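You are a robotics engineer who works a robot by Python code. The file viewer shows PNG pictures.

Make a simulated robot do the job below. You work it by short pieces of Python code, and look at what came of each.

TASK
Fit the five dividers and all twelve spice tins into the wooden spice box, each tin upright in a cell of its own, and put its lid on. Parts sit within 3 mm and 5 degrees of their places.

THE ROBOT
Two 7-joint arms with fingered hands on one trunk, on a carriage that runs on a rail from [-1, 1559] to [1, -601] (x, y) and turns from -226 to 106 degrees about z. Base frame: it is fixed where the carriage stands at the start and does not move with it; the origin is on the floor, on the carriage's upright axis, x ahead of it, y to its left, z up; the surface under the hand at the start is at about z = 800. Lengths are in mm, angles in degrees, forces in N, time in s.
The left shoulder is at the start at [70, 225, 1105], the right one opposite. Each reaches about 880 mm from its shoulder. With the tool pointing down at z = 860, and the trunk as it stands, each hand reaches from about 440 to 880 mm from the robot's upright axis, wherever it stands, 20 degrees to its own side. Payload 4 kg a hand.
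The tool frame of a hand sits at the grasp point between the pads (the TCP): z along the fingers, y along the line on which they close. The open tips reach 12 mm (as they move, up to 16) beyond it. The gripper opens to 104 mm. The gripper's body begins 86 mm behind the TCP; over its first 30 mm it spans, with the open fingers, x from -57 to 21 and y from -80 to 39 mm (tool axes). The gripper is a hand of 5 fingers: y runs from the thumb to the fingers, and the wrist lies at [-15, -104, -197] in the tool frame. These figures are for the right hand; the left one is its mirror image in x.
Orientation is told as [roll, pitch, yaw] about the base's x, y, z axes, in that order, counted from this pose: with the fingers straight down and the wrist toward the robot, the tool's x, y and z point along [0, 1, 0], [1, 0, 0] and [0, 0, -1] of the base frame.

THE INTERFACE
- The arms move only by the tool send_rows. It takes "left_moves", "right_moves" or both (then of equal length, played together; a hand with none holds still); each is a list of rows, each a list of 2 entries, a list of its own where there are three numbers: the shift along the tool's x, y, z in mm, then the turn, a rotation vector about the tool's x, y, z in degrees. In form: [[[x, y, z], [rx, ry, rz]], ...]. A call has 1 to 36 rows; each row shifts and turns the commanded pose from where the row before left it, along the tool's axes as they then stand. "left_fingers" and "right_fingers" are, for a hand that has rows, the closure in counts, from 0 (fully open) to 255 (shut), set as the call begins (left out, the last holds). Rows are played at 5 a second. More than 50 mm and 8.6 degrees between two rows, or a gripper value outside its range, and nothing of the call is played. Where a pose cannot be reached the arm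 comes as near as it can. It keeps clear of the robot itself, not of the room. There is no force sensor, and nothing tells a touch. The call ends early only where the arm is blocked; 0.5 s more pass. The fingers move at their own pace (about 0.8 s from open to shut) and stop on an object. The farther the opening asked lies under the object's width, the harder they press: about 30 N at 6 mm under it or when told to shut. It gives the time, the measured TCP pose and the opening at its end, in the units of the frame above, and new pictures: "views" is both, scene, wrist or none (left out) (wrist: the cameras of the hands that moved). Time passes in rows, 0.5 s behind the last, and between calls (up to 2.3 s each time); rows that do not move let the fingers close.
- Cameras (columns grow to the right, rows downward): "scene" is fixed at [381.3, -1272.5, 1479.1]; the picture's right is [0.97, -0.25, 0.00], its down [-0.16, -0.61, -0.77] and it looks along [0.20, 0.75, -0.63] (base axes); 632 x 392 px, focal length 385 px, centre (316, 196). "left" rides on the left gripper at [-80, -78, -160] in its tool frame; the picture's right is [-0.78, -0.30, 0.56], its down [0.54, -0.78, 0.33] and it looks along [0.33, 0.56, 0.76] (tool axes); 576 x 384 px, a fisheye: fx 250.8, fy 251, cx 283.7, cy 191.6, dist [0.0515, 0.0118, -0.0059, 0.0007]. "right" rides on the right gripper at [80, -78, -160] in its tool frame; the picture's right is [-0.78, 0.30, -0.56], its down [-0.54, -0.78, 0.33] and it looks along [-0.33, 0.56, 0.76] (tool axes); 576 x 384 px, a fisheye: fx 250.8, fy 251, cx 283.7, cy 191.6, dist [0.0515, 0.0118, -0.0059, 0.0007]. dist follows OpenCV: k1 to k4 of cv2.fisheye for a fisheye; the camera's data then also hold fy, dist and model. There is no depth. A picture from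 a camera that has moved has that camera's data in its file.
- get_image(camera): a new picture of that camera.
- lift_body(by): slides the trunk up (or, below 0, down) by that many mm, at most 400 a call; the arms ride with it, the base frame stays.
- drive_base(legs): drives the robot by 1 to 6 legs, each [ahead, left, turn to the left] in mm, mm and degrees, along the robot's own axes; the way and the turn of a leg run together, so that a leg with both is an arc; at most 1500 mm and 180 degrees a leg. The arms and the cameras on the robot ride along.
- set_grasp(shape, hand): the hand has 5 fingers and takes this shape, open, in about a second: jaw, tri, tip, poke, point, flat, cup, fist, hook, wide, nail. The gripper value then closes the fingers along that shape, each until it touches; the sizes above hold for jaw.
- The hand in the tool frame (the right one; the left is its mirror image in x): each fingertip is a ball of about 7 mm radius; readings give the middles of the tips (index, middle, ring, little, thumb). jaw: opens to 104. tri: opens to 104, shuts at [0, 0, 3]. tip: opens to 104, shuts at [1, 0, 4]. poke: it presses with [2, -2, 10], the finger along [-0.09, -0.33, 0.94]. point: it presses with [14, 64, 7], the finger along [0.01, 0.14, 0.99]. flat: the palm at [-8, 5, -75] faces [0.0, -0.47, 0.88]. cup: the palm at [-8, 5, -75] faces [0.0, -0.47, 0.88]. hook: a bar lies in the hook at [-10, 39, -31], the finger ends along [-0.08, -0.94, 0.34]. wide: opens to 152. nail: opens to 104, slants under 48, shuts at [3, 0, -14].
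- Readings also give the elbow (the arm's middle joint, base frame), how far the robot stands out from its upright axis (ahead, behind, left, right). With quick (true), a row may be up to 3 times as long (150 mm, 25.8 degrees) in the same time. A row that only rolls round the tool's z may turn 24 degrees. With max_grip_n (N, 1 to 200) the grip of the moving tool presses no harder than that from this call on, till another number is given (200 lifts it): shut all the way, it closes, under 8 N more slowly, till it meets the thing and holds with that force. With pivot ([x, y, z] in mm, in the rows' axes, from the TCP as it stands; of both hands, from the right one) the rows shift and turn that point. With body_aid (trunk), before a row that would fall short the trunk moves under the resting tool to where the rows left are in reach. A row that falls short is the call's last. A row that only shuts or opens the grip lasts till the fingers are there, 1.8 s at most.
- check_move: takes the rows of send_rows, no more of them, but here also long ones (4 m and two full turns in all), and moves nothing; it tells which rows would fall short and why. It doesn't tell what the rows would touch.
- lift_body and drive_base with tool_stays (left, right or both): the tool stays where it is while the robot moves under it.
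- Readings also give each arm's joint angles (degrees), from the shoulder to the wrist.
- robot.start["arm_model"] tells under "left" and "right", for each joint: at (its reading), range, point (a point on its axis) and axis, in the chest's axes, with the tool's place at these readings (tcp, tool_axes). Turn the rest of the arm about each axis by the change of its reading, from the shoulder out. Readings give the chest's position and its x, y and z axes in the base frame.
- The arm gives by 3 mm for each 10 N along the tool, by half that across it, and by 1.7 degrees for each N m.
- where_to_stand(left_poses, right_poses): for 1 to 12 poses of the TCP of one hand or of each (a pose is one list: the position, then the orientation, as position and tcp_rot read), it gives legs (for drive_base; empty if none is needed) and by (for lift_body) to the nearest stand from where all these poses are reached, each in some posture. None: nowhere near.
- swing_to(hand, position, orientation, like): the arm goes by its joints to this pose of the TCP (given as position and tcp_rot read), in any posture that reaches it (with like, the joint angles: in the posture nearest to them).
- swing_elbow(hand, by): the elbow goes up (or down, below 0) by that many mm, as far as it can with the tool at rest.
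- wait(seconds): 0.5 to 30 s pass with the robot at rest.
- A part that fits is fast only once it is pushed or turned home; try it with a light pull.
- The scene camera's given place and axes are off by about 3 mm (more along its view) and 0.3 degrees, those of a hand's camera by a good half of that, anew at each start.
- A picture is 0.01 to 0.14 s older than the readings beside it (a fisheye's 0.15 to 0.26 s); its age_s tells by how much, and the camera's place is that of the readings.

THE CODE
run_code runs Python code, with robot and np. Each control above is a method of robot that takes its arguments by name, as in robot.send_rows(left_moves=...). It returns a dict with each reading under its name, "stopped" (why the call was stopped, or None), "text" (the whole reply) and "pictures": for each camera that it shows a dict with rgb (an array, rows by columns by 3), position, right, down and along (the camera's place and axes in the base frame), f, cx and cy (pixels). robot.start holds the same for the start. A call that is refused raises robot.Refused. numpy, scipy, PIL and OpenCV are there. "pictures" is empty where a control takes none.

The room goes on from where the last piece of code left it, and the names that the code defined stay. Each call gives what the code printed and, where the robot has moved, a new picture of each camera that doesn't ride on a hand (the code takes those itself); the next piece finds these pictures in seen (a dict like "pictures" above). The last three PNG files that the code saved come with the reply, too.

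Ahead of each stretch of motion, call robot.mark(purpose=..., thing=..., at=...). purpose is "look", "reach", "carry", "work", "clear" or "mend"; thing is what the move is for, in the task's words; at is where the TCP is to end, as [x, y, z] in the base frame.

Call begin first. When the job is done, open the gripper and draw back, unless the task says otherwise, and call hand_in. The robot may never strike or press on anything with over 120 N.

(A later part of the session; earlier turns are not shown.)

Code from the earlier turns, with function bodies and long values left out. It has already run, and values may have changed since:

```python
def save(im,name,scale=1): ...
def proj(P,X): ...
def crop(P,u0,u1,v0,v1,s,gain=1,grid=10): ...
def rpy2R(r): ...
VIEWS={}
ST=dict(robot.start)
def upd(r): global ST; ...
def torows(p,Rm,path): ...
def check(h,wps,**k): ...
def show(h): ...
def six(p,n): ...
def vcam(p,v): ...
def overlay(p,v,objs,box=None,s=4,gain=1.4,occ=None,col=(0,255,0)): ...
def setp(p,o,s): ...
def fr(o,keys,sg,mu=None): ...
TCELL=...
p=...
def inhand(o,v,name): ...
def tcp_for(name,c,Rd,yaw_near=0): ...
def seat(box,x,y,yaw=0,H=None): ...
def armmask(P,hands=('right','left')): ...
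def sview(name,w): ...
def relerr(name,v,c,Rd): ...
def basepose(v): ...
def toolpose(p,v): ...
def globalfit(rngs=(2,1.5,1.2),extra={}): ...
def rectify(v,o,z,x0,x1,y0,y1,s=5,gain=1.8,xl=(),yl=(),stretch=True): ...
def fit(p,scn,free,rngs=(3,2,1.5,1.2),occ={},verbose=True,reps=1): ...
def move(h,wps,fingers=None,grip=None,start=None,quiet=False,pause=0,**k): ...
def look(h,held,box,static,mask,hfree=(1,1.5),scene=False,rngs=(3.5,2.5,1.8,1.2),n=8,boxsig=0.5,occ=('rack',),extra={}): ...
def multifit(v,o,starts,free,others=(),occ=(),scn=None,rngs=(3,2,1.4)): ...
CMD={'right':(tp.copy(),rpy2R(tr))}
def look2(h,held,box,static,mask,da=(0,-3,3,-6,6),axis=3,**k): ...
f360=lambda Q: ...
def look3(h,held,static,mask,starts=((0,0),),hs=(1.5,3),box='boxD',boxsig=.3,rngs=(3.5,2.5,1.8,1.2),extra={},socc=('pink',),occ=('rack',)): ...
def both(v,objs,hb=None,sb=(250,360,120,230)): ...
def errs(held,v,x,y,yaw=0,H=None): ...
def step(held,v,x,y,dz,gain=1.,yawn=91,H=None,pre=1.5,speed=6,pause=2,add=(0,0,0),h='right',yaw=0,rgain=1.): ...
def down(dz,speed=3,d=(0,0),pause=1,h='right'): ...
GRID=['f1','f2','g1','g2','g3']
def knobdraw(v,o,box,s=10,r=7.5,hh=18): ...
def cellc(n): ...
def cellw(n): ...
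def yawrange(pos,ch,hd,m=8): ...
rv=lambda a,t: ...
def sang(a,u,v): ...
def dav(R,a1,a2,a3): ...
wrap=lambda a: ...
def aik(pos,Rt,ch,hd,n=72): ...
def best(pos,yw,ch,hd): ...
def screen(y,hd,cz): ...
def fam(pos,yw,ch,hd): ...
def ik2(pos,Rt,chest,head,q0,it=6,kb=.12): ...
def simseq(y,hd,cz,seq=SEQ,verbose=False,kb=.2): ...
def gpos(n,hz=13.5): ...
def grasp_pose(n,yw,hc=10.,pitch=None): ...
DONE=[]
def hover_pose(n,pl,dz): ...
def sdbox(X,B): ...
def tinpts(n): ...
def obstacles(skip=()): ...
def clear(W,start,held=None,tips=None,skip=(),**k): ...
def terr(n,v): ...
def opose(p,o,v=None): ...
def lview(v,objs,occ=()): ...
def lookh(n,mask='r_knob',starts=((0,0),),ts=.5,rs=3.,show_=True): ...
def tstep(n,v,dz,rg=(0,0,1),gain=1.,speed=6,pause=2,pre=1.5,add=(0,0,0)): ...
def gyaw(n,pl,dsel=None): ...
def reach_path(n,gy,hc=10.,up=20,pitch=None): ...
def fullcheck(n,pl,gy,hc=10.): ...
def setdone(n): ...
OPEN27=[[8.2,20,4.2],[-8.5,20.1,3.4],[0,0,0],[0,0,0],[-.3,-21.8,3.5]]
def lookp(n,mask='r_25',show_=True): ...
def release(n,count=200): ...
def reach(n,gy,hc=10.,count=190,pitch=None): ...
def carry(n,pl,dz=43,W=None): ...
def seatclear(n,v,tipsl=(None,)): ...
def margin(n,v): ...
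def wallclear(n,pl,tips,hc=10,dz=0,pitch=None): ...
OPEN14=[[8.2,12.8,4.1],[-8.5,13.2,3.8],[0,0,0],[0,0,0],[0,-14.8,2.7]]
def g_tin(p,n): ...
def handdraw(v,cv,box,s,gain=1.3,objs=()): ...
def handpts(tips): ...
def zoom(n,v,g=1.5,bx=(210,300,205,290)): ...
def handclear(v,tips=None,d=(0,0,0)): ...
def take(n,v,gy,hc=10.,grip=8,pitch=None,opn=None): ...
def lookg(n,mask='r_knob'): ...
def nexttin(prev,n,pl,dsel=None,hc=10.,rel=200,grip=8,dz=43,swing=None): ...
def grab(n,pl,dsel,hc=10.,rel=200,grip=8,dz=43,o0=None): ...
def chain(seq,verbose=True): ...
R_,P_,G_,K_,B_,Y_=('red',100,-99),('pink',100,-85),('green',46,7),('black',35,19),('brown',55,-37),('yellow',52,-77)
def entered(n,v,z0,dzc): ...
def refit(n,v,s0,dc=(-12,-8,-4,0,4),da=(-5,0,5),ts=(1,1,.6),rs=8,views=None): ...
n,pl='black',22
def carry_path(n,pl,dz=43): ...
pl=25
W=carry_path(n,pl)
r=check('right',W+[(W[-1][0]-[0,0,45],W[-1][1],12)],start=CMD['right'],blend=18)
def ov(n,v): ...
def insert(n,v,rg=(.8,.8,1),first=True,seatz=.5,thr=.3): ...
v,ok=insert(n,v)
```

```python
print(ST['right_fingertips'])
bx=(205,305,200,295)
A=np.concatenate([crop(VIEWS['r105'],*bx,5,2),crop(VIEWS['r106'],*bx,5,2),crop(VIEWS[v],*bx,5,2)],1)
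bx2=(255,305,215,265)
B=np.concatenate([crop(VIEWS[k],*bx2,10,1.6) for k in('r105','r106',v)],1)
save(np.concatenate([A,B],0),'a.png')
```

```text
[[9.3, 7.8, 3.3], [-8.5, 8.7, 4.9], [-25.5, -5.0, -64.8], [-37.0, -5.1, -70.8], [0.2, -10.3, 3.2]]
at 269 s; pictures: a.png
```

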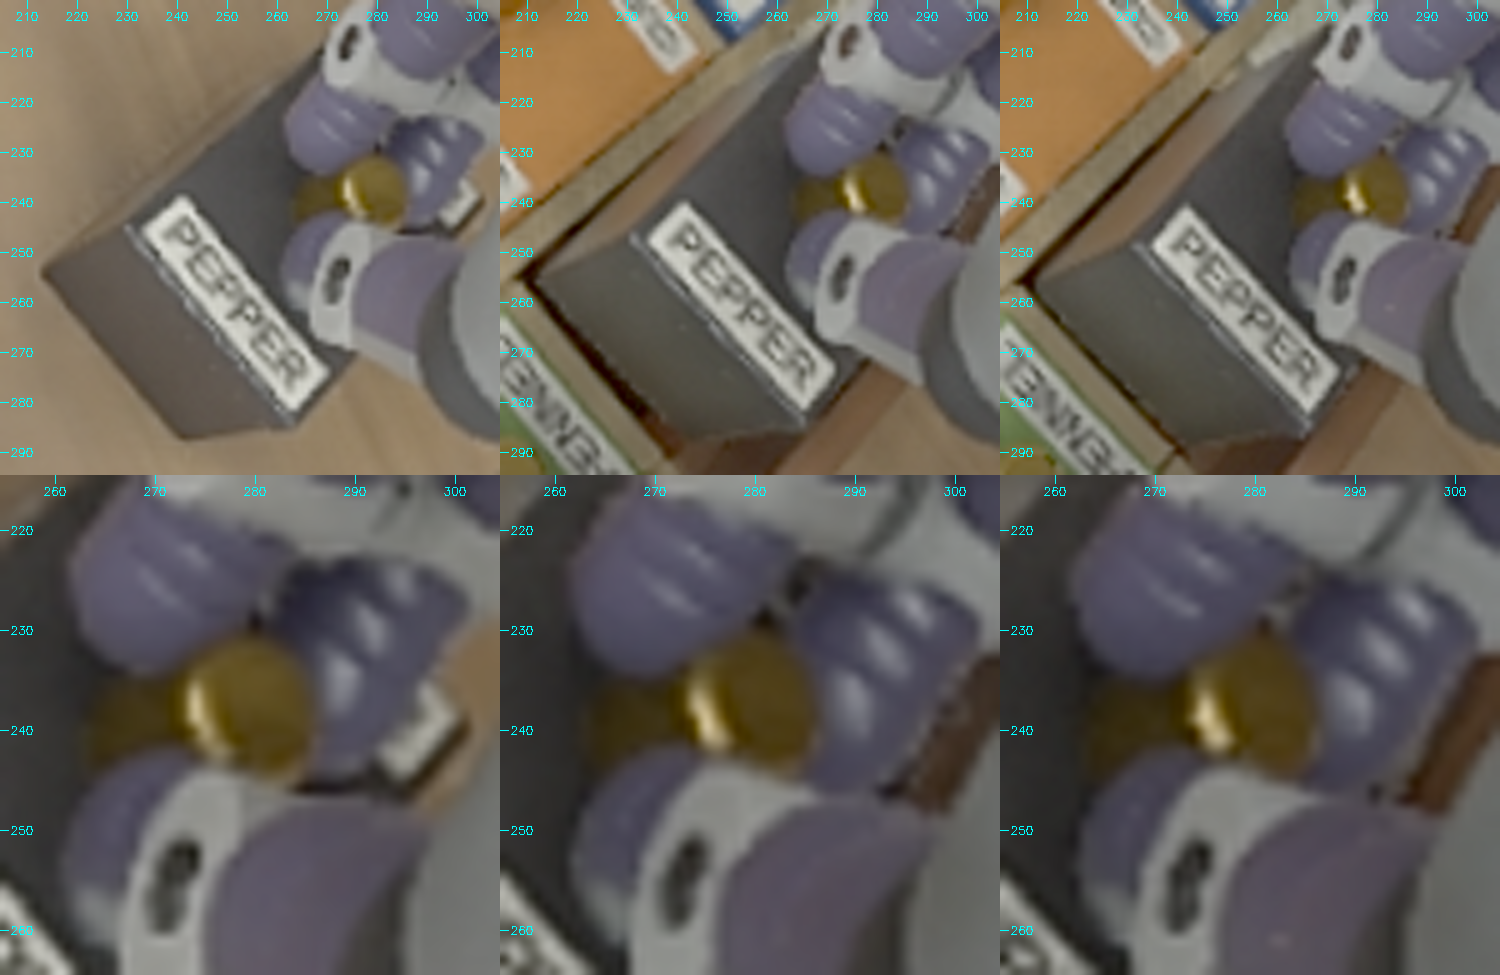

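```python
v,ok=insert(n,v,rg=(.9,.9,.5)); print(ok,ST['right_fingertips'])
if ok:
    for s_ in(R_,B_,Y_): chain([s_])
```

```text
t 270.5 right [569.0, -509.3, 903.9] [-3.1, -8.8, 21.3] open 2.9 q [14.3, 53.3, -41.0, 119.3, 8.0, -66.1, 60.2] chest [1.1, -485.4, 1300.0]
box score 1274 held score 85 [102, 19, 31] hblack [0.36, 1.18, -15.11, -0.12, 12.29, -19.86] 0
r108 [0.38, -0.47, -1.09, 0.18, 0.02, 0.03] 0
l108 [2.39, -0.29, -1.01, 0.02, 0.3, 0.0] 0
boxD [564.77, -418.59, 0.0, 0.0, 0.0, 1.11] 0
ERR top [-0.8, 0.07, 37.86] bottom [-2.81, 0.21, 37.92] rot [0.21, 2.97, 0.1] play [1.6, 1.9]
ERR top [-0.8, 0.07, 37.86] bottom [-2.81, 0.21, 37.92] rot [0.21, 2.97, 0.1] play [1.6, 1.9]
margin [-1.2  1.6]
HOLD
False [[9.3, 7.8, 3.3], [-8.5, 8.7, 4.9], [-25.5, -5.0, -64.8], [-37.0, -5.1, -70.8], [0.2, -10.3, 3.2]]
at 271 s; pictures: scene, a.png
```

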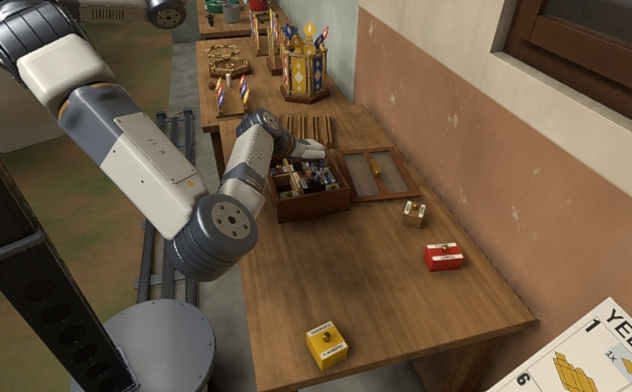

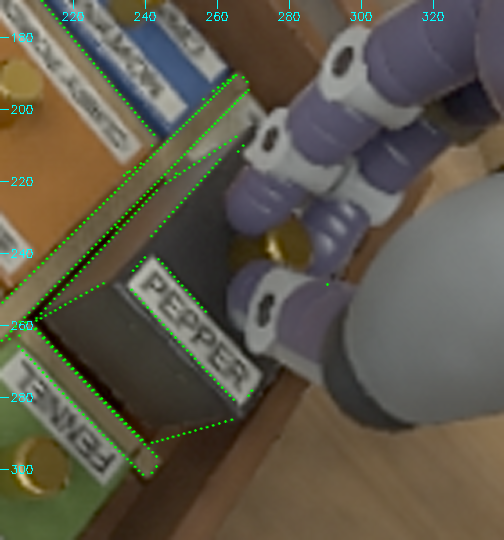

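```python
s0=six(p,'h'+n); T,Q=toolpose(p,v); r0=f360(Q); g1=T+[3.6,-.2,.4]; g2=T+[3.2,-.2,-9]
Rc=rpy2R(r0); rows=torows(T,Q,[(T+[2.4,-.15,.4],Rc),(g1,Rc),(g1+[0,0,-1.8],Rc),(T+[3.5,-.2,-5],Rc),(g2,Rc)])+[[[0,0,0],[0,0,0]]]
upd(robot.send_rows(right_moves=rows,views='none')); show('right'); CMD['right']=(g2,Rc); print(ST['right_fingertips'])
v=lookh(n,rs=3.,show_=False,starts=((0,0),(4,2),(4,-2))); ok,top=entered(n,v,s0,29); zoom(n,v,2.)
print('hand at seat',[handclear(v,t,(-top[0],0,.5-top[2])) for t in(None,OPEN14,OPEN27)])
```

```text
t 271.9 right [569.3, -510.6, 898.4] [-3.3, -9.1, 21.4] open 3.0 q [14.0, 52.8, -41.1, 118.0, 7.3, -65.0, 60.2] chest [-0.3, -486.9, 1299.7]
[[9.3, 7.8, 3.3], [-9.1, 6.5, 3.4], [-25.5, -5.0, -64.8], [-37.0, -5.1, -70.8], [0.2, -10.3, 3.2]]
box score 1275 held score 86 [98, 16, 30] hblack [-0.23, 1.15, -15.31, -0.89, 12.15, -20.58] 0
r109 [2.27, 0.4, -0.82, 0.37, 0.15, -0.02] 0
l109 [3.75, -0.61, -1.03, -0.04, 0.34, 0.02] 0
boxD [564.81, -418.6, 0.0, 0.0, 0.0, 1.11] 0
ERR top [1.79, -0.39, 32.12] bottom [-0.03, -0.63, 32.16] rot [-0.38, 2.69, -0.56] play [1.6, 1.9]
ERR top [1.79, -0.39, 32.12] bottom [-0.03, -0.63, 32.16] rot [-0.38, 2.69, -0.56] play [1.6, 1.9]
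entered False
hand at seat [11.0, 9.3, 6.7]
at 272 s; pictures: scene, a.png
```

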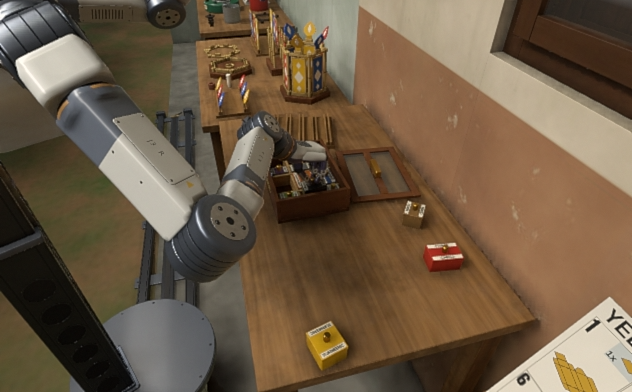

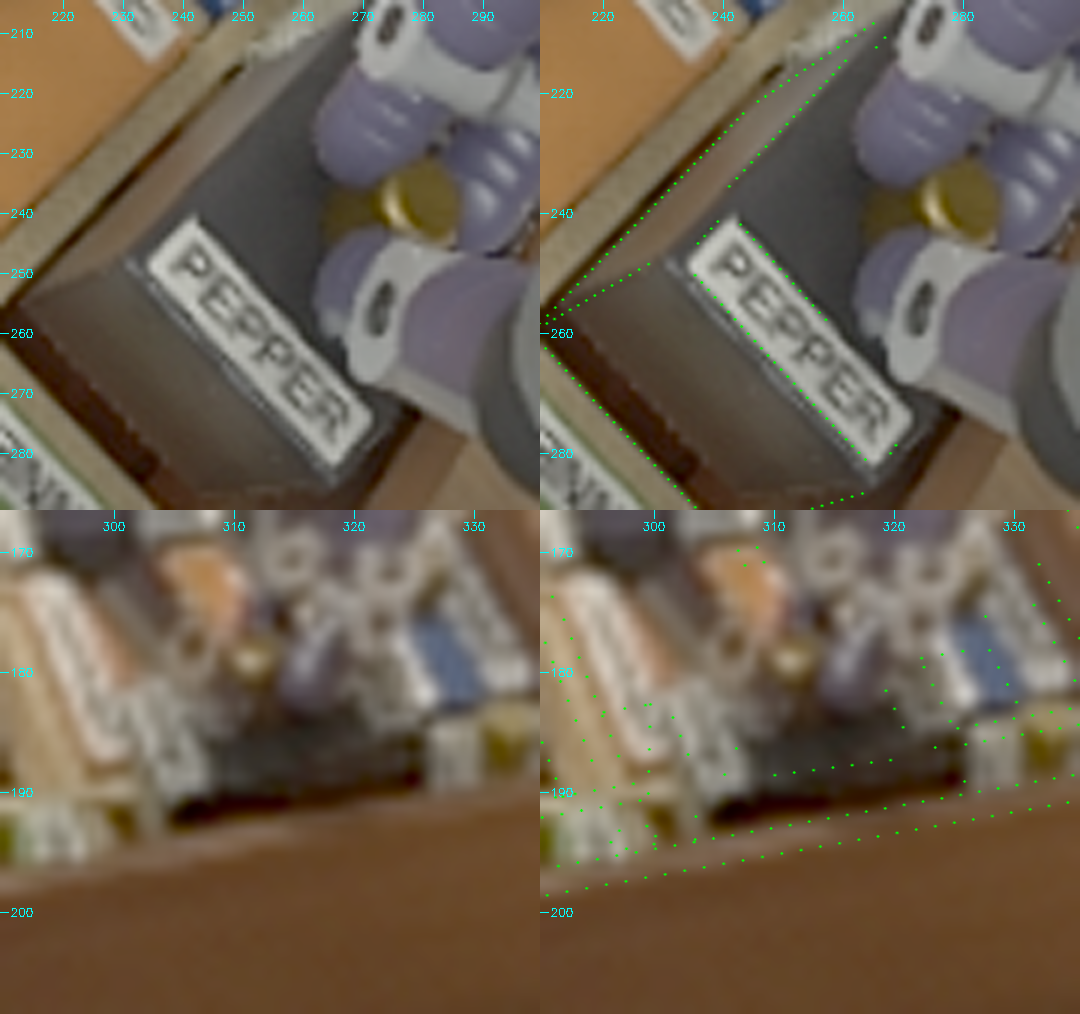

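```python
refit(n,v,np.array([1.,.8,-14.5,-.5,7,-20.5]),dc=(-2,2),da=(-3,0,3),rs=6,ts=(1.5,1.5,1.5)); margin(n,v); zoom(n,v,2.)
a,A=opose(p,'h'+n,v); Tb,Qb=opose(p,'boxD'); x,y=cellc(n)[:2]; ha,hb=p['tr2']/2,p['tc4']/2
print(((np.array([[s_*ha,t*hb,-p['tH']] for s_ in(1,-1) for t in(1,-1)])@A.T+a-Tb)@Qb-[x,y,p['zl']]).round(1), ha+1.65,hb+1.85)
```

```text
88 [  0.    0.9 -16.2  -0.8  12.3 -20.5]
88 [  0.    0.9 -16.2  -0.8  12.3 -20.5]
88 [  0.    0.9 -16.2  -0.8  12.3 -20.5]
87 [  0.    0.9 -16.2  -0.8  12.3 -20.5]
86 [  1.7   0.3 -14.8  -0.5   3.9 -19.9]
ERR top [2.28, -0.54, 31.27] bottom [0.34, -0.75, 31.31] rot [-0.33, 2.86, -0.51] play [1.6, 1.9]
margin [1.1 0.9]
[[ 29.8  19.3  -6.1]
 [ 29.5 -21.3  -5.9]
 [-28.8  19.8  -3.2]
 [-29.1 -20.8  -2.9]] 30.994497547965985 22.170242885042633
at 272 s; pictures: a.png
```

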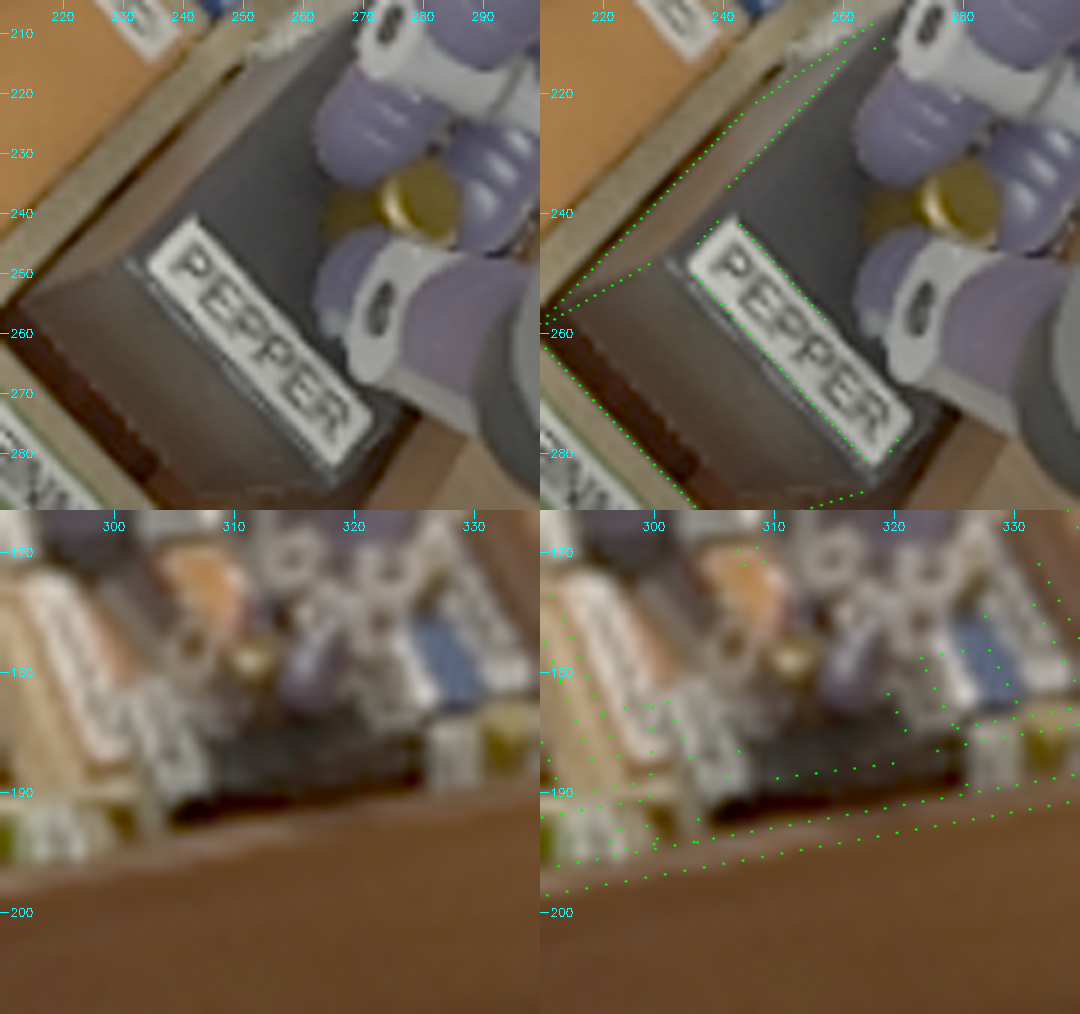

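```python
def corners(n,v):
    a,A=opose(p,'h'+n,v); Tb,Qb=opose(p,'boxD'); x,y,cx,cy=cellc(n); c,r=TCELL[n]; ha,hb=p['tr%d'%r]/2,p['tc%d'%c]/2
    print(((np.array([[s_*ha,t*hb,-p['tH']] for s_ in(1,-1) for t in(1,-1)])@A.T+a-Tb)@Qb-[x,y,p['zl']]).round(1).tolist(),'cell',round(ha+cx/2,1),round(hb+cy/2,1))
refit(n,v,np.array([1.7,.3,-14.8,-.5,3.9,-19.9]),dc=(0,),da=(0,),rs=2,ts=(1,1,1)); corners(n,v); zoom(n,v,2.,(200,290,210,295))
l='l'+v[1:]; u=proj(vcam(p,l),opose(p,'h'+n,v)[0]).round().astype(int); save(overlay(p,l,['h'+n]+GRID,(u[0]-35,u[0]+25,u[1]-30,u[1]+30),10,1.8),'b.png')
```

```text
86 [  1.7   0.3 -14.9  -0.5   4.  -19.9]
ERR top [3.84, -0.53, 32.85] bottom [7.56, -0.59, 33.02] rot [-0.1, -5.5, 0.08] play [1.6, 1.9]
[[36.7, 19.8, -0.0], [36.8, -20.9, 0.0], [-21.7, 19.7, -5.7], [-21.6, -21.0, -5.6]] cell 31.0 22.2
at 272 s; pictures: a.png, b.png
```

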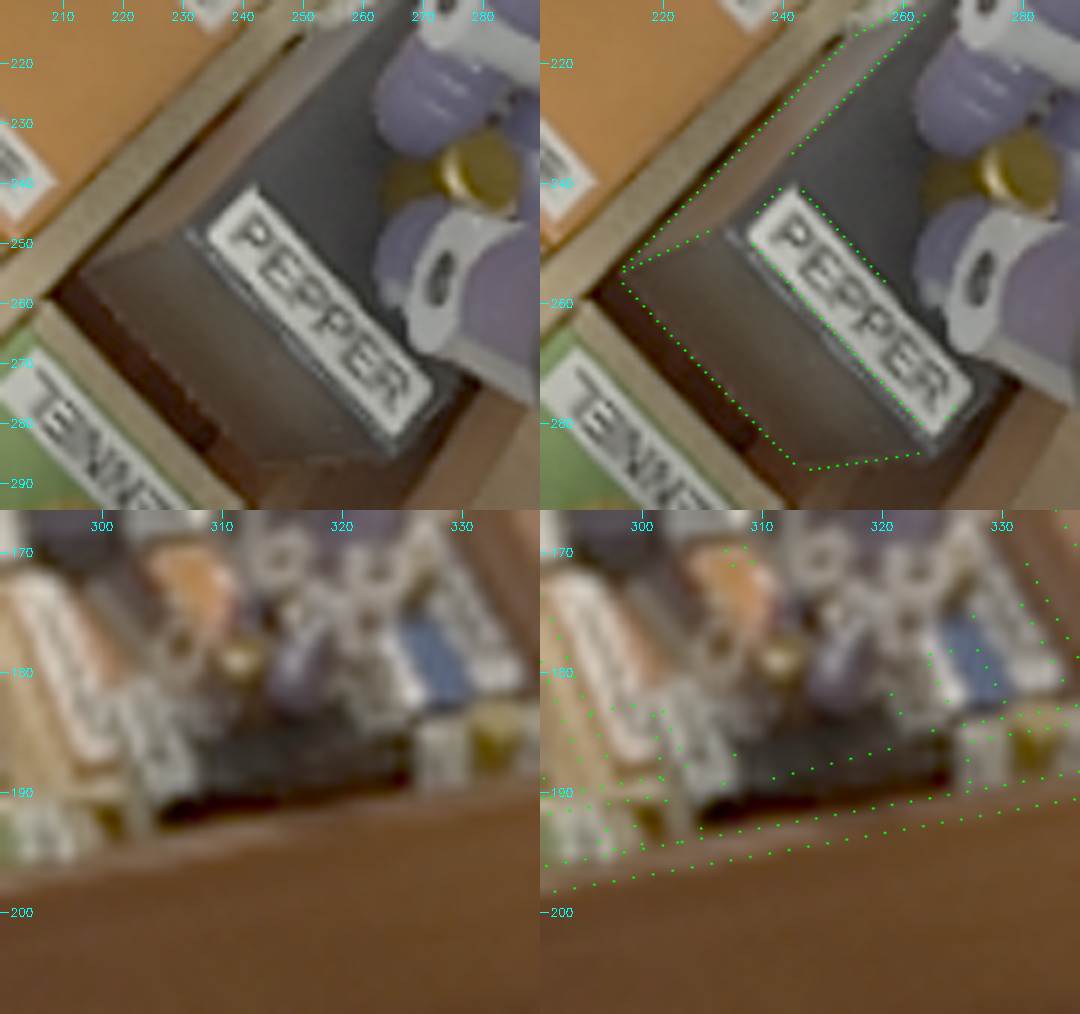

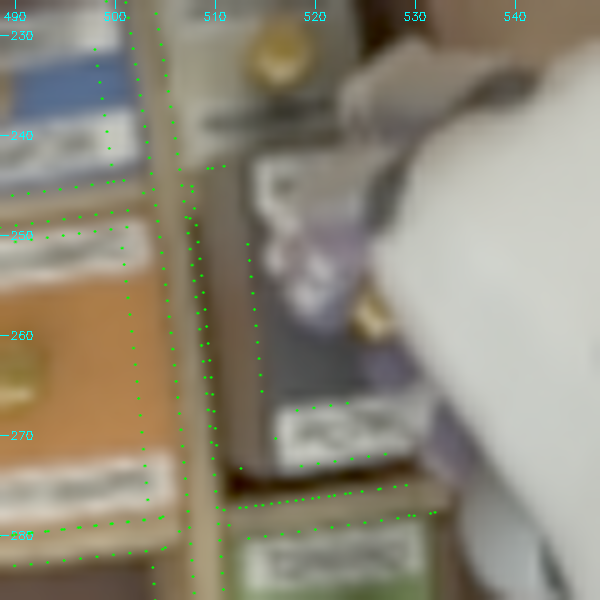

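```python
q=six(p,'h'+n); q[4]=4.8; q[0]=1.6; setp(p,'h'+n,q)
tp,tr=hover_pose(n,21,39.5); T,Q=CMD['right']; r0=f360(Q); print(tp,tr,T,r0)
robot.mark(purpose='mend',thing='black spice tin (edge resting on a divider)',at=tp.round(1).tolist())
move('right',[(T+[-.5,0,7],r0,4),(tp,tr,3)],start=(T,Q),blend=2,pause=2); CMD['right']=(tp,rpy2R(tr)); print(ST['right_fingertips'])
v=lookh(n,rs=1.5,show_=False); corners(n,v); zoom(n,v,2.,(200,290,210,295))
```

```text
[ 569.6 -509.6  904.5] [-1.2 -4.7 21. ] [ 572.2 -510.1  894.1] [-2.9 -8.9 21.3]
t 274.3 right [568.5, -510.6, 906.1] [-1.5, -4.9, 21.0] open 2.6 q [16.5, 53.6, -40.3, 118.1, 15.5, -67.1, 57.6] chest [0.9, -487.8, 1298.7]
[[9.3, 7.8, 3.3], [-7.6, 7.4, 4.8], [-25.5, -5.0, -64.8], [-37.0, -5.1, -70.8], [-1.7, -9.5, 3.4]]
box score 1352 held score 102 [100, 21, 34] hblack [1.29, 0.52, -14.94, 0.2, 6.41, -18.56] 0
r110 [0.99, 0.66, -1.26, 0.25, 0.05, -0.01] 0
l110 [3.06, -0.36, -0.97, 0.02, 0.35, -0.02] 0
boxD [564.84, -418.61, 0.0, 0.0, 0.0, 1.13] 0
ERR top [-0.23, -0.33, 39.72] bottom [-1.23, 0.03, 39.74] rot [0.57, 1.47, 1.3] play [1.6, 1.9]
[[27.6, 21.0, 3.3], [28.6, -19.6, 2.9], [-31.0, 19.7, 4.9], [-30.1, -20.9, 4.4]] cell 31.0 22.2
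at 274 s; pictures: scene, a.png
```

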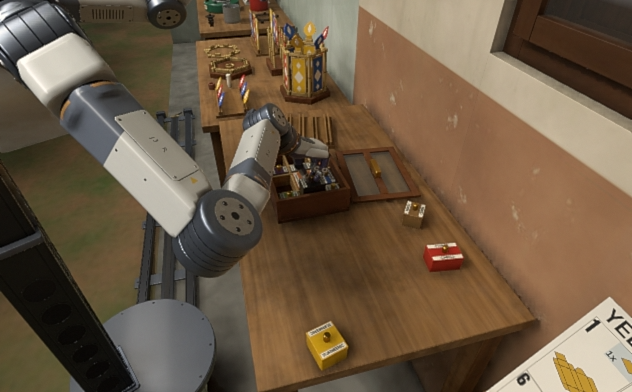

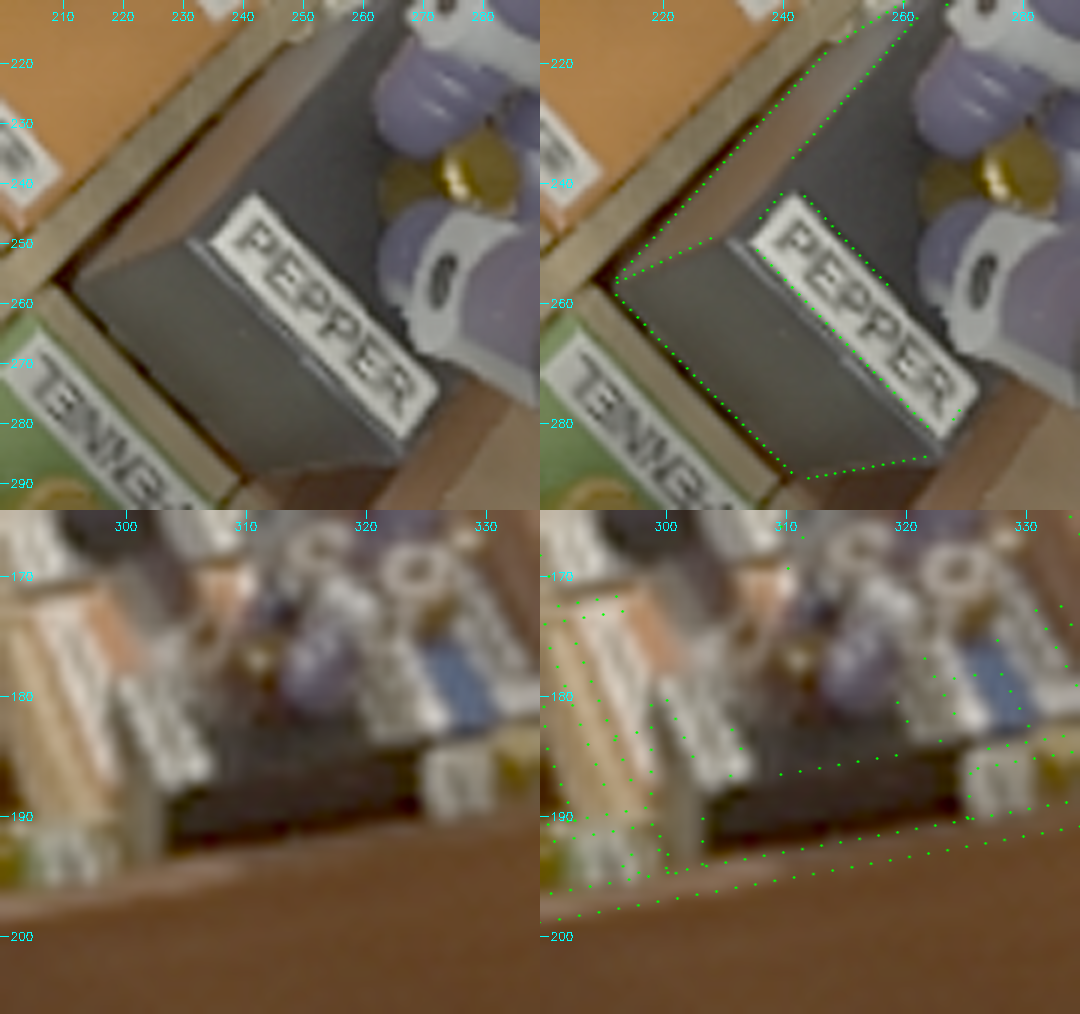

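```python
robot.mark(purpose='carry',thing='black spice tin',at=hover_pose(n,21,0)[0].round(1).tolist())
s0=six(p,'h'+n); tstep(n,v,29.5,rg=(0,0,0),gain=.9,pre=1,speed=5); v=lookh(n,rs=1.,show_=False); ok,top=entered(n,v,s0,29.5); corners(n,v); zoom(n,v,2.,(200,290,210,295))
```

```text
t 275.4 right [570.0, -510.2, 895.3] [-1.5, -4.9, 21.0] open 1.3 q [15.8, 52.9, -40.6, 116.8, 14.3, -65.8, 57.8] chest [0.9, -487.7, 1298.7]
box score 1400 held score 63 [72, 15, 24] hblack [1.24, 1.0, -15.13, 1.95, 6.17, -17.67] 0
r111 [0.27, -0.35, -1.55, 0.25, 0.14, 0.06] 0
l111 [2.92, -0.37, -0.85, 0.01, 0.35, 0.01] 0
boxD [564.86, -418.62, 0.0, 0.0, 0.0, 1.12] 0
ERR top [0.18, -0.06, 28.46] bottom [-0.75, 1.47, 28.5] rot [2.32, 1.29, 2.24] play [1.6, 1.9]
ERR top [0.18, -0.06, 28.46] bottom [-0.75, 1.47, 28.5] rot [2.32, 1.29, 2.24] play [1.6, 1.9]
entered True
[[27.8, 22.9, -7.2], [29.3, -17.7, -8.8], [-30.8, 20.6, -5.9], [-29.3, -20.0, -7.5]] cell 31.0 22.2
at 275 s; pictures: scene, a.png
```

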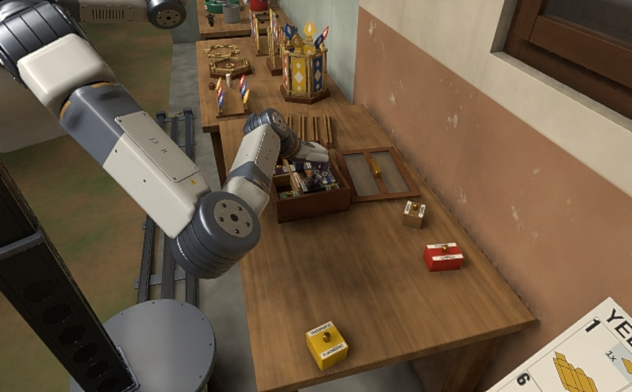

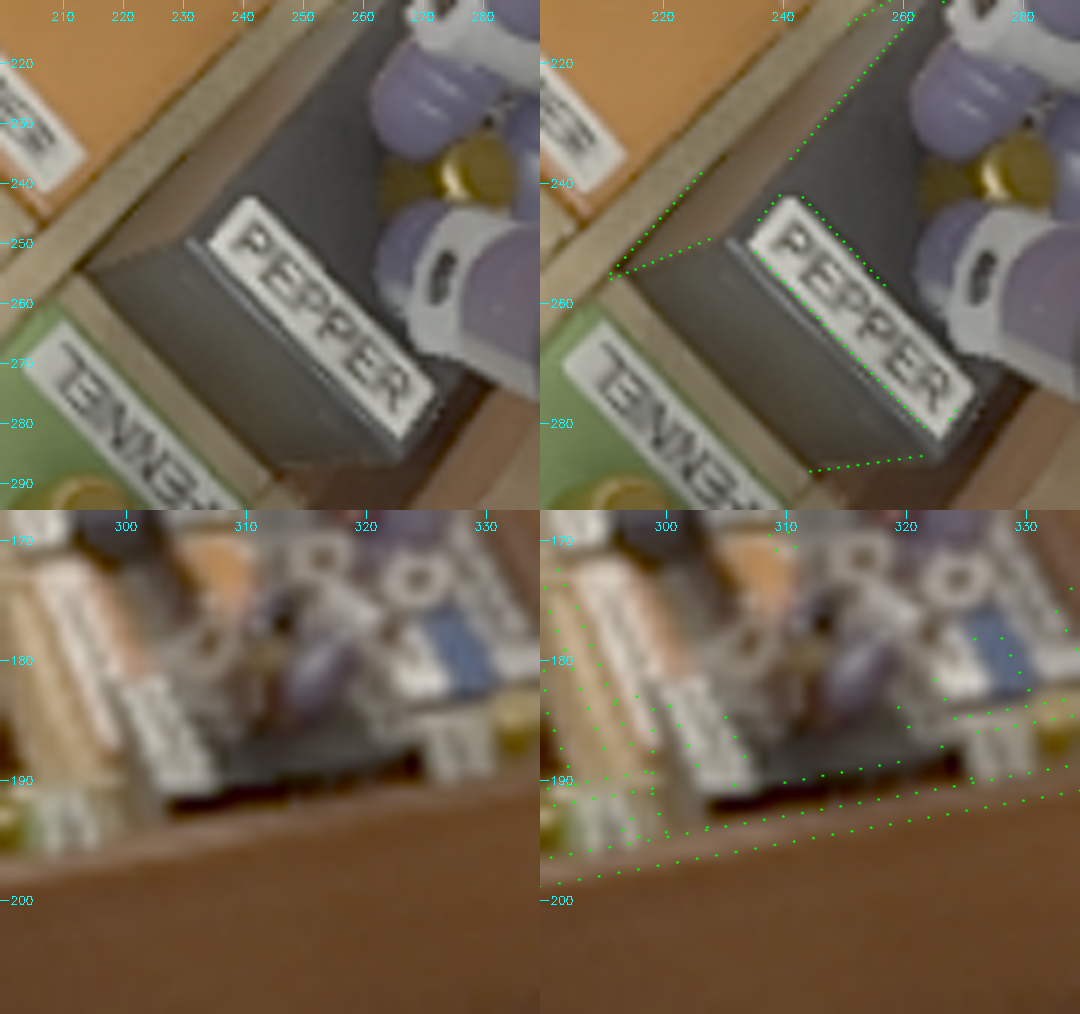

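```python
T,Q=CMD['right']; r0=f360(Q); g=T+[0,-.3,-(top[2]-.3)]; rr=r0+[0,0,-1.4]
move('right',[(g,rr,9)],start=(T,Q),blend=0,pause=2); CMD['right']=(g,rpy2R(rr))
v=lookh(n,rs=1.,show_=False); save(ov(n,v),'a.png'); print(handclear(v),handclear(v,OPEN27)); CMD['right']=toolpose(p,v)
for s_ in(R_,('red',80,-99),B_,Y_): chain([s_])
```

```text
t 276.9 right [570.1, -509.8, 865.5] [-1.4, -4.7, 20.0] open 2.2 q [14.0, 50.5, -41.4, 113.1, 10.5, -63.5, 59.1] chest [0.8, -487.7, 1298.7]
box score 1429 held score 30 [41, 1, 16] hblack [1.32, 1.32, -15.12, 1.61, 6.6, -16.79] 0
r112 [0.38, -0.54, -0.08, 0.2, 0.06, -0.02] 0
l112 [2.71, -0.25, -1.22, -0.0, 0.3, 0.01] 0
boxD [564.89, -418.63, 0.0, 0.0, 0.0, 1.14] 0
ERR top [0.37, 0.52, 0.71] bottom [-0.84, 1.71, 0.75] rot [1.82, 1.72, 1.93] play [1.6, 1.9]
11.7 7.5
[('red', 100)] 9 every row is in reach
[('red', 80)] 10 every row is in reach
[('brown', 55)] 8 every row is in reach
[('yellow', 52)] 10 every row is in reach
at 277 s; pictures: scene, a.png
```

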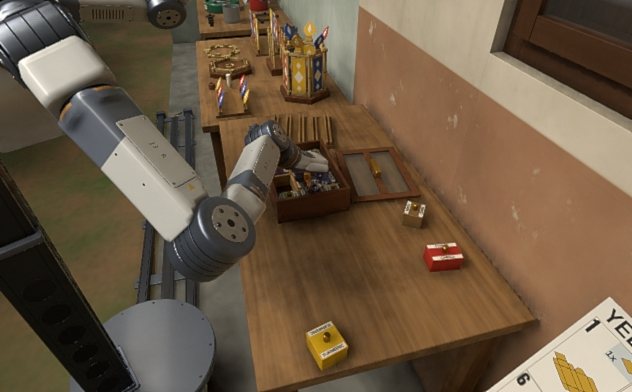

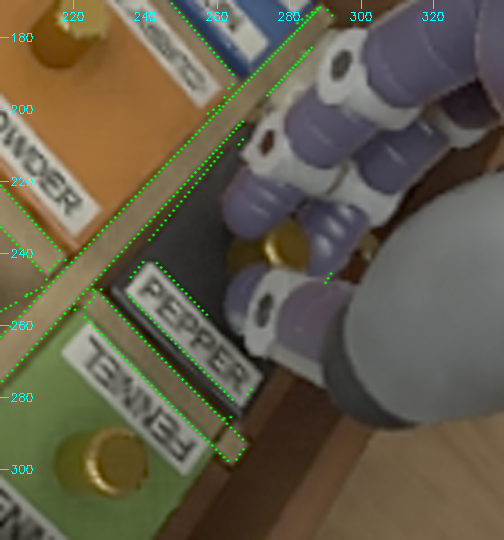

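```python
KN=np.array([-.6,1.2,3.3])
if chain([('red',108,-99)]): v=nexttin(n,'red',108,-99,rel=200,hc=9.5); n,pl='red',108
```

```text
[('red', 108)] 9 every row is in reach
t 278.2 right [569.8, -509.9, 865.2] [-1.4, -4.7, 20.0] open 23.5 q [14.0, 50.5, -41.4, 113.1, 10.6, -63.5, 59.1] chest [0.8, -487.7, 1298.7]
[[9.3, 18.0, 3.8], [-9.0, 18.8, 3.7], [-24.9, -6.7, -59.2], [-36.0, -8.9, -62.9], [-1.1, -20.4, 2.6]]
t 281.6 right [805.1, -770.4, 873.3] [-0.1, -3.7, 9.4] open 23.5 q [31.3, 58.1, -34.8, 57.2, 61.1, -36.0, 8.0] chest [0.0, -486.8, 1299.0]
r113 [0.93, -0.45, -0.98, -0.0, -0.13, -0.15] 0
red [809.42, -769.96, 0.0, 0.0, 0.0, 82.18] 0
score 284
off [  1.1   1.2 -20.9]
t 284.6 right [806.1, -770.1, 852.8] [-0.2, -3.7, 9.2] open 6.6 q [31.5, 55.7, -35.0, 53.4, 61.7, -33.9, 5.3] chest [0.0, -486.8, 1299.0]
[[9.0, 9.2, 3.2], [-9.7, 9.1, 3.3], [-24.1, -7.1, -62.7], [-36.1, -7.9, -67.6], [0.7, -10.1, 3.4]]
score 113 spin -0.8
r114 [1.55, -0.03, -1.04, -0.01, -0.17, -0.12] 0
red [809.82, -769.89, 0.0, 0.46, -0.69, 81.41] 0
hred [1.11, 0.56, -12.79, 4.19, 0.24, 72.35] 0
place at [ -1.   -4.1 108.8]
hand {} tin {'sblack': np.float64(14.3), 'g3': np.float64(6.8), 'sgreen': np.float64(10.4), 'sorange': np.float64(10.6), 'boxD': np.float64(7.4), 'f1': np.float64(6.7), 'g2': np.float64(6.9), 'sgrey': np.float64(14.2), 'spurple': np.float64(10.3)}
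19 rows: every row is in reach
right fingertips at the last pose, as now bent (base frame): [[497.0, -441.0, 905.0], [514.0, -436.0, 905.0], [534.0, -451.0, 971.0], [546.0, -448.0, 976.0], [511.0, -457.0, 904.0]]
at 285 s; pictures: scene, a.png
```

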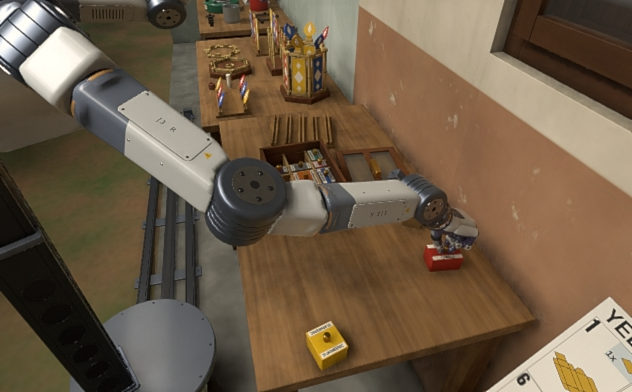

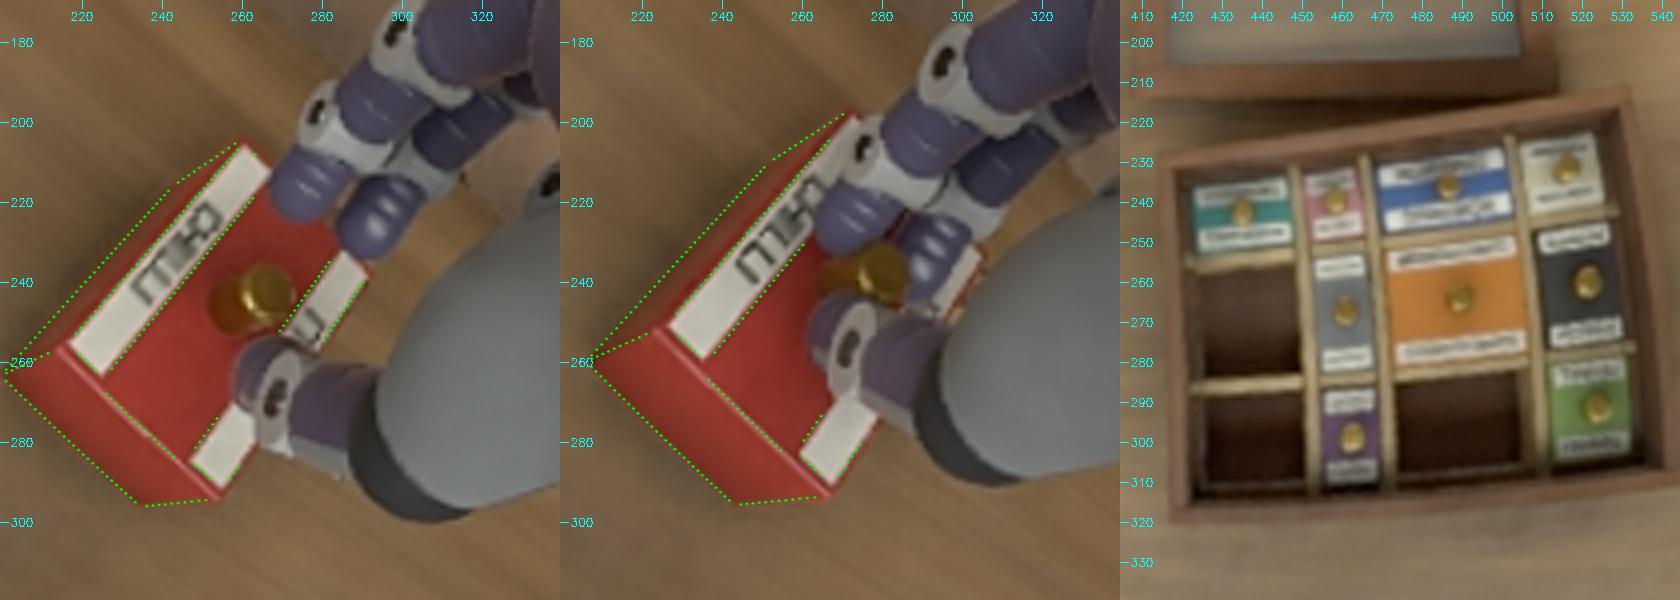

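```python
def tunelabel(n,v):
    s='s'+v[1:]; fit(p,{v:[n],s:[n]},{'li_'+n:(0,1.),**fr(n,'xy',.5),n+'.c':(None,.5),n+'.a':(0,.5),n+'.b':(0,.5)},rngs=(1.8,1.3),reps=3); print(p['li_'+n]); inhand(n,v,'h'+n)
tunelabel(n,v); pl=109; s0=six(p,'h'+n)
v=carry(n,pl,44); refit(n,v,s0,dc=(-8,-4,0,4),da=(-3,0,3),rs=4); corners(n,v); zoom(n,v,1.8,(200,300,195,300))
```

```text
median res 0.17 px, n=176, score 126 {'r114:red': (124, 0.15), 's114:red': (52, 0.27)}
-0.6624971202294307
hred [1.15, 0.51, -12.79, 4.3, 0.2, 72.34] 0
t 288.9 right [509.1, -448.8, 909.8] [-0.8, -4.1, 108.9] open 6.8 q [31.4, 50.9, -45.6, 100.0, 89.0, -62.4, -55.9] chest [0.1, -486.4, 1298.9]
[[8.4, 9.0, 3.2], [-9.4, 7.4, 3.2], [-24.6, -5.5, -65.7], [-37.3, -4.8, -70.9], [-0.3, -10.5, 1.9]]
box score 623 held score 106 [122, 14] hred [1.1, 0.33, -12.68, 4.39, -0.36, 72.68] 0
r115 [0.12, 0.83, -1.02, -0.0, -0.01, -0.02] 0
l115 [2.76, -0.75, -1.05, 0.05, 0.32, 0.04] 0
boxD [564.89, -418.63, 0.0, 0.0, 0.0, 1.14] 0
ERR top [-0.53, -1.15, 45.35] bottom [-1.02, -1.4, 45.35] rot [-0.36, 0.74, 0.41] play [1.9, 1.5]
106 [  1.1   0.3 -12.6   4.4  -0.4  72.7]
106 [  1.1   0.3 -12.6   4.4  -0.4  72.7]
106 [  1.1   0.3 -12.6   4.4  -0.4  72.7]
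106 [  1.1   0.3 -12.6   4.4  -0.4  72.7]
106 [  1.1   0.3 -12.6   4.4  -0.4  72.7]
ERR top [-0.54, -1.16, 45.39] bottom [-1.03, -1.41, 45.4] rot [-0.35, 0.74, 0.43] play [1.9, 1.5]
[[-23.7, -36.9, 10.1], [-24.2, 33.8, 9.6], [22.2, -36.6, 9.5], [21.6, 34.1, 9.0]] cell 24.9 36.8
Traceback (most recent call last):
  File "code160", line 4, in <module>
    v=carry(n,pl,44); refit(n,v,s0,dc=(-8,-4,0,4),da=(-3,0,3),rs=4); corners(n,v); zoom(n,v,1.8,(200,300,195,300))
                                                                                   ~~~~^^^^^^^^^^^^^^^^^^^^^^^^^^^
  File "code120", line 5, in zoom
    B=np.concatenate([crop(VIEWS[s],*sb_,12,g),overlay(p,s,['h'+n,'boxD']+GRID,sb_,12,g)],1); save(np.concatenate([A,B],0),'a.png')
                                                                                                   ~~~~~~~~~~~~~~^^^^^^^^^
ValueError: all the input array dimensions except for the concatenation axis must match exactly, but along dimension 1, the array at index 0 has size 1200 and the array at index 1 has size 1080
at 289 s; pictures: scene, a.png
```

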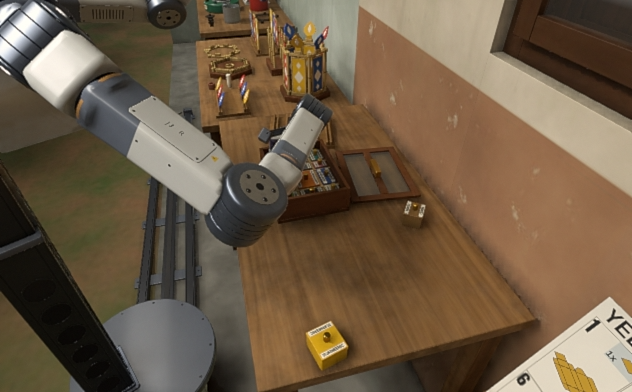

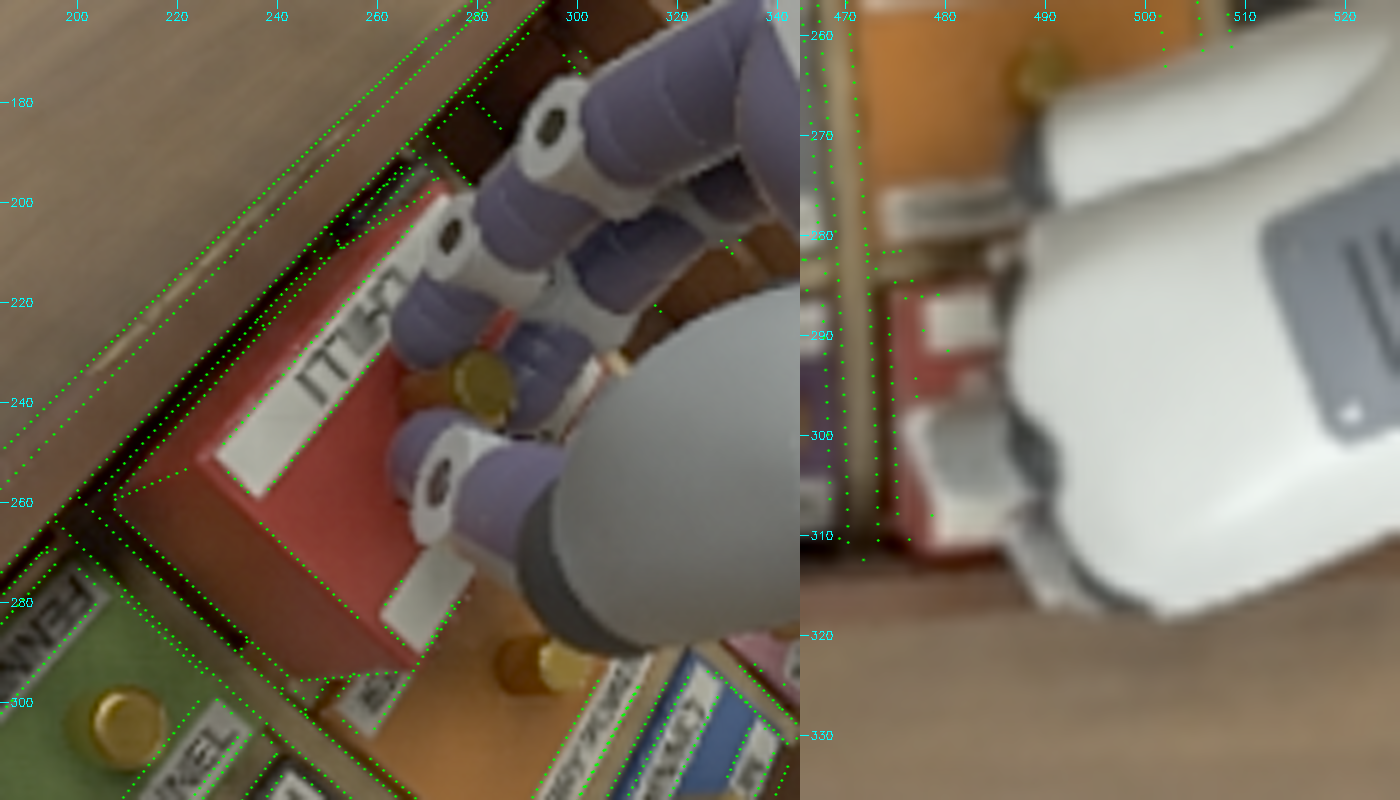

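```python
v,ok=insert(n,v,first=False); print(ok,ST['right_fingertips'])
if ok:
    for s_ in(B_,Y_): chain([s_])
```

```text
t 290.2 right [508.3, -446.1, 891.3] [-0.9, -3.9, 108.9] open 6.8 q [30.5, 49.8, -46.1, 98.0, 88.5, -61.4, -57.7] chest [0.1, -486.4, 1298.9]
box score 607 held score 81 [104, 8] hred [0.99, 0.43, -12.51, 4.53, -0.7, 72.67] 0
r116 [1.48, -0.64, 0.99, -0.06, 0.37, 0.08] 0
l116 [2.76, -0.89, -1.03, 0.05, 0.32, 0.04] 0
boxD [564.86, -418.63, 0.0, 0.0, 0.0, 1.13] 0
ERR top [0.44, -0.59, 30.18] bottom [-0.51, -1.0, 30.19] rot [-0.6, 1.41, 0.5] play [1.9, 1.5]
ERR top [0.44, -0.59, 30.18] bottom [-0.51, -1.0, 30.19] rot [-0.6, 1.41, 0.5] play [1.9, 1.5]
entered True
hand at seat [9.4, 8.3, 6.3]
t 291.5 right [509.7, -445.8, 864.3] [-1.0, -4.0, 108.9] open 6.6 q [28.8, 48.0, -46.8, 94.6, 87.8, -59.5, -60.9] chest [-0.3, -486.4, 1298.9]
box score 530 held score 48 [61, 2] hred [0.99, 0.7, -12.54, 4.46, -0.68, 73.03] 0
r117 [0.03, -0.64, -0.61, -0.07, 0.31, 0.08] 0
l117 [2.73, -0.78, -1.17, 0.05, 0.29, 0.04] 0
boxD [564.83, -418.62, 0.0, 0.0, 0.0, 1.13] 0
ERR top [-0.17, -0.19, 1.37] bottom [-1.0, -0.49, 1.38] rot [-0.44, 1.24, 0.83] play [1.9, 1.5]
True [[8.4, 9.0, 3.2], [-7.8, 8.1, 3.9], [-24.6, -5.5, -65.7], [-37.3, -4.8, -70.9], [1.2, -10.2, 1.4]]
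[('brown', 55)] 10 every row is in reach
[('yellow', 52)] 12 every row is in reach
at 292 s; pictures: scene, a.png
```

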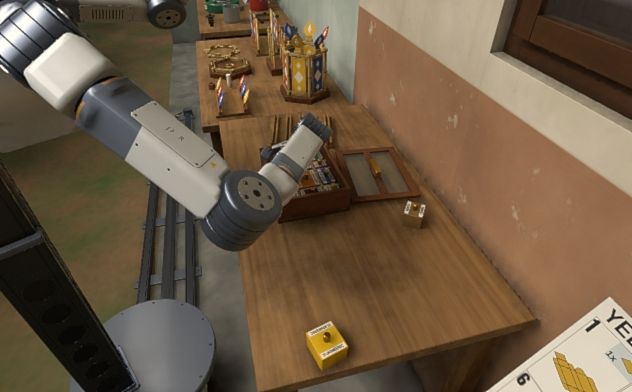

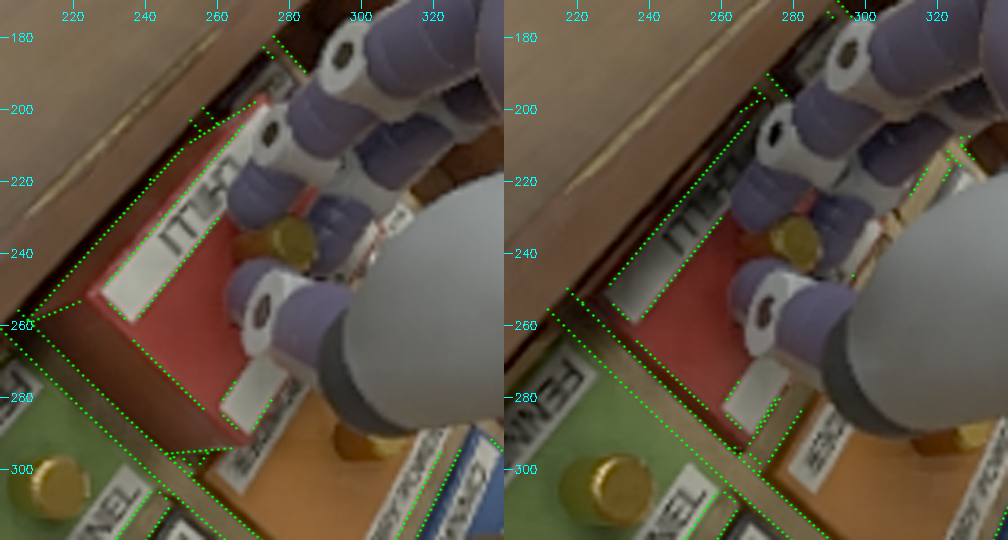

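```python
gy=gyaw('yellow',45,-77); W=reach_path('yellow',gy,9.5); r=check('right',W+[(W[-1][0]-[0,0,20],W[-1][1],10)],start=CMD['right'],blend=15)
if 'every row' in r['text'] and chain([('yellow',45,-77)]): v=nexttin(n,'yellow',45,-77,rel=200,hc=9.5); n,pl='yellow',45
```

```text
26 rows: every row is in reach
right fingertips at the last pose, as now bent (base frame): [[507.0, -905.0, 847.0], [497.0, -919.0, 846.0], [473.0, -924.0, 915.0], [466.0, -934.0, 920.0], [487.0, -902.0, 847.0]]
[('yellow', 45)] 13 every row is in reach
t 292.8 right [509.3, -445.5, 865.4] [-0.9, -3.9, 108.9] open 27.8 q [28.9, 48.0, -46.8, 94.7, 87.8, -59.6, -60.8] chest [-1.0, -486.9, 1298.3]
[[8.9, 18.4, 2.6], [-8.5, 18.8, 4.2], [-24.5, -7.1, -56.7], [-37.2, -8.8, -62.2], [-0.5, -21.1, 1.7]]
t 298.2 right [495.1, -908.6, 868.7] [0.1, -3.4, -32.3] open 22.0 q [12.8, 102.3, -79.6, 115.6, 0.2, -46.9, 143.5] chest [0.7, -487.5, 1298.9]
r118 [-0.69, -0.75, -0.95, -0.04, -0.02, -0.0] 0
yellow [495.64, -909.31, 0.0, 0.0, 0.0, 103.91] 0
score 100
off [ -0.    1.  -16.2]
NOT TAKEN
at 298 s; pictures: scene, a.png
```

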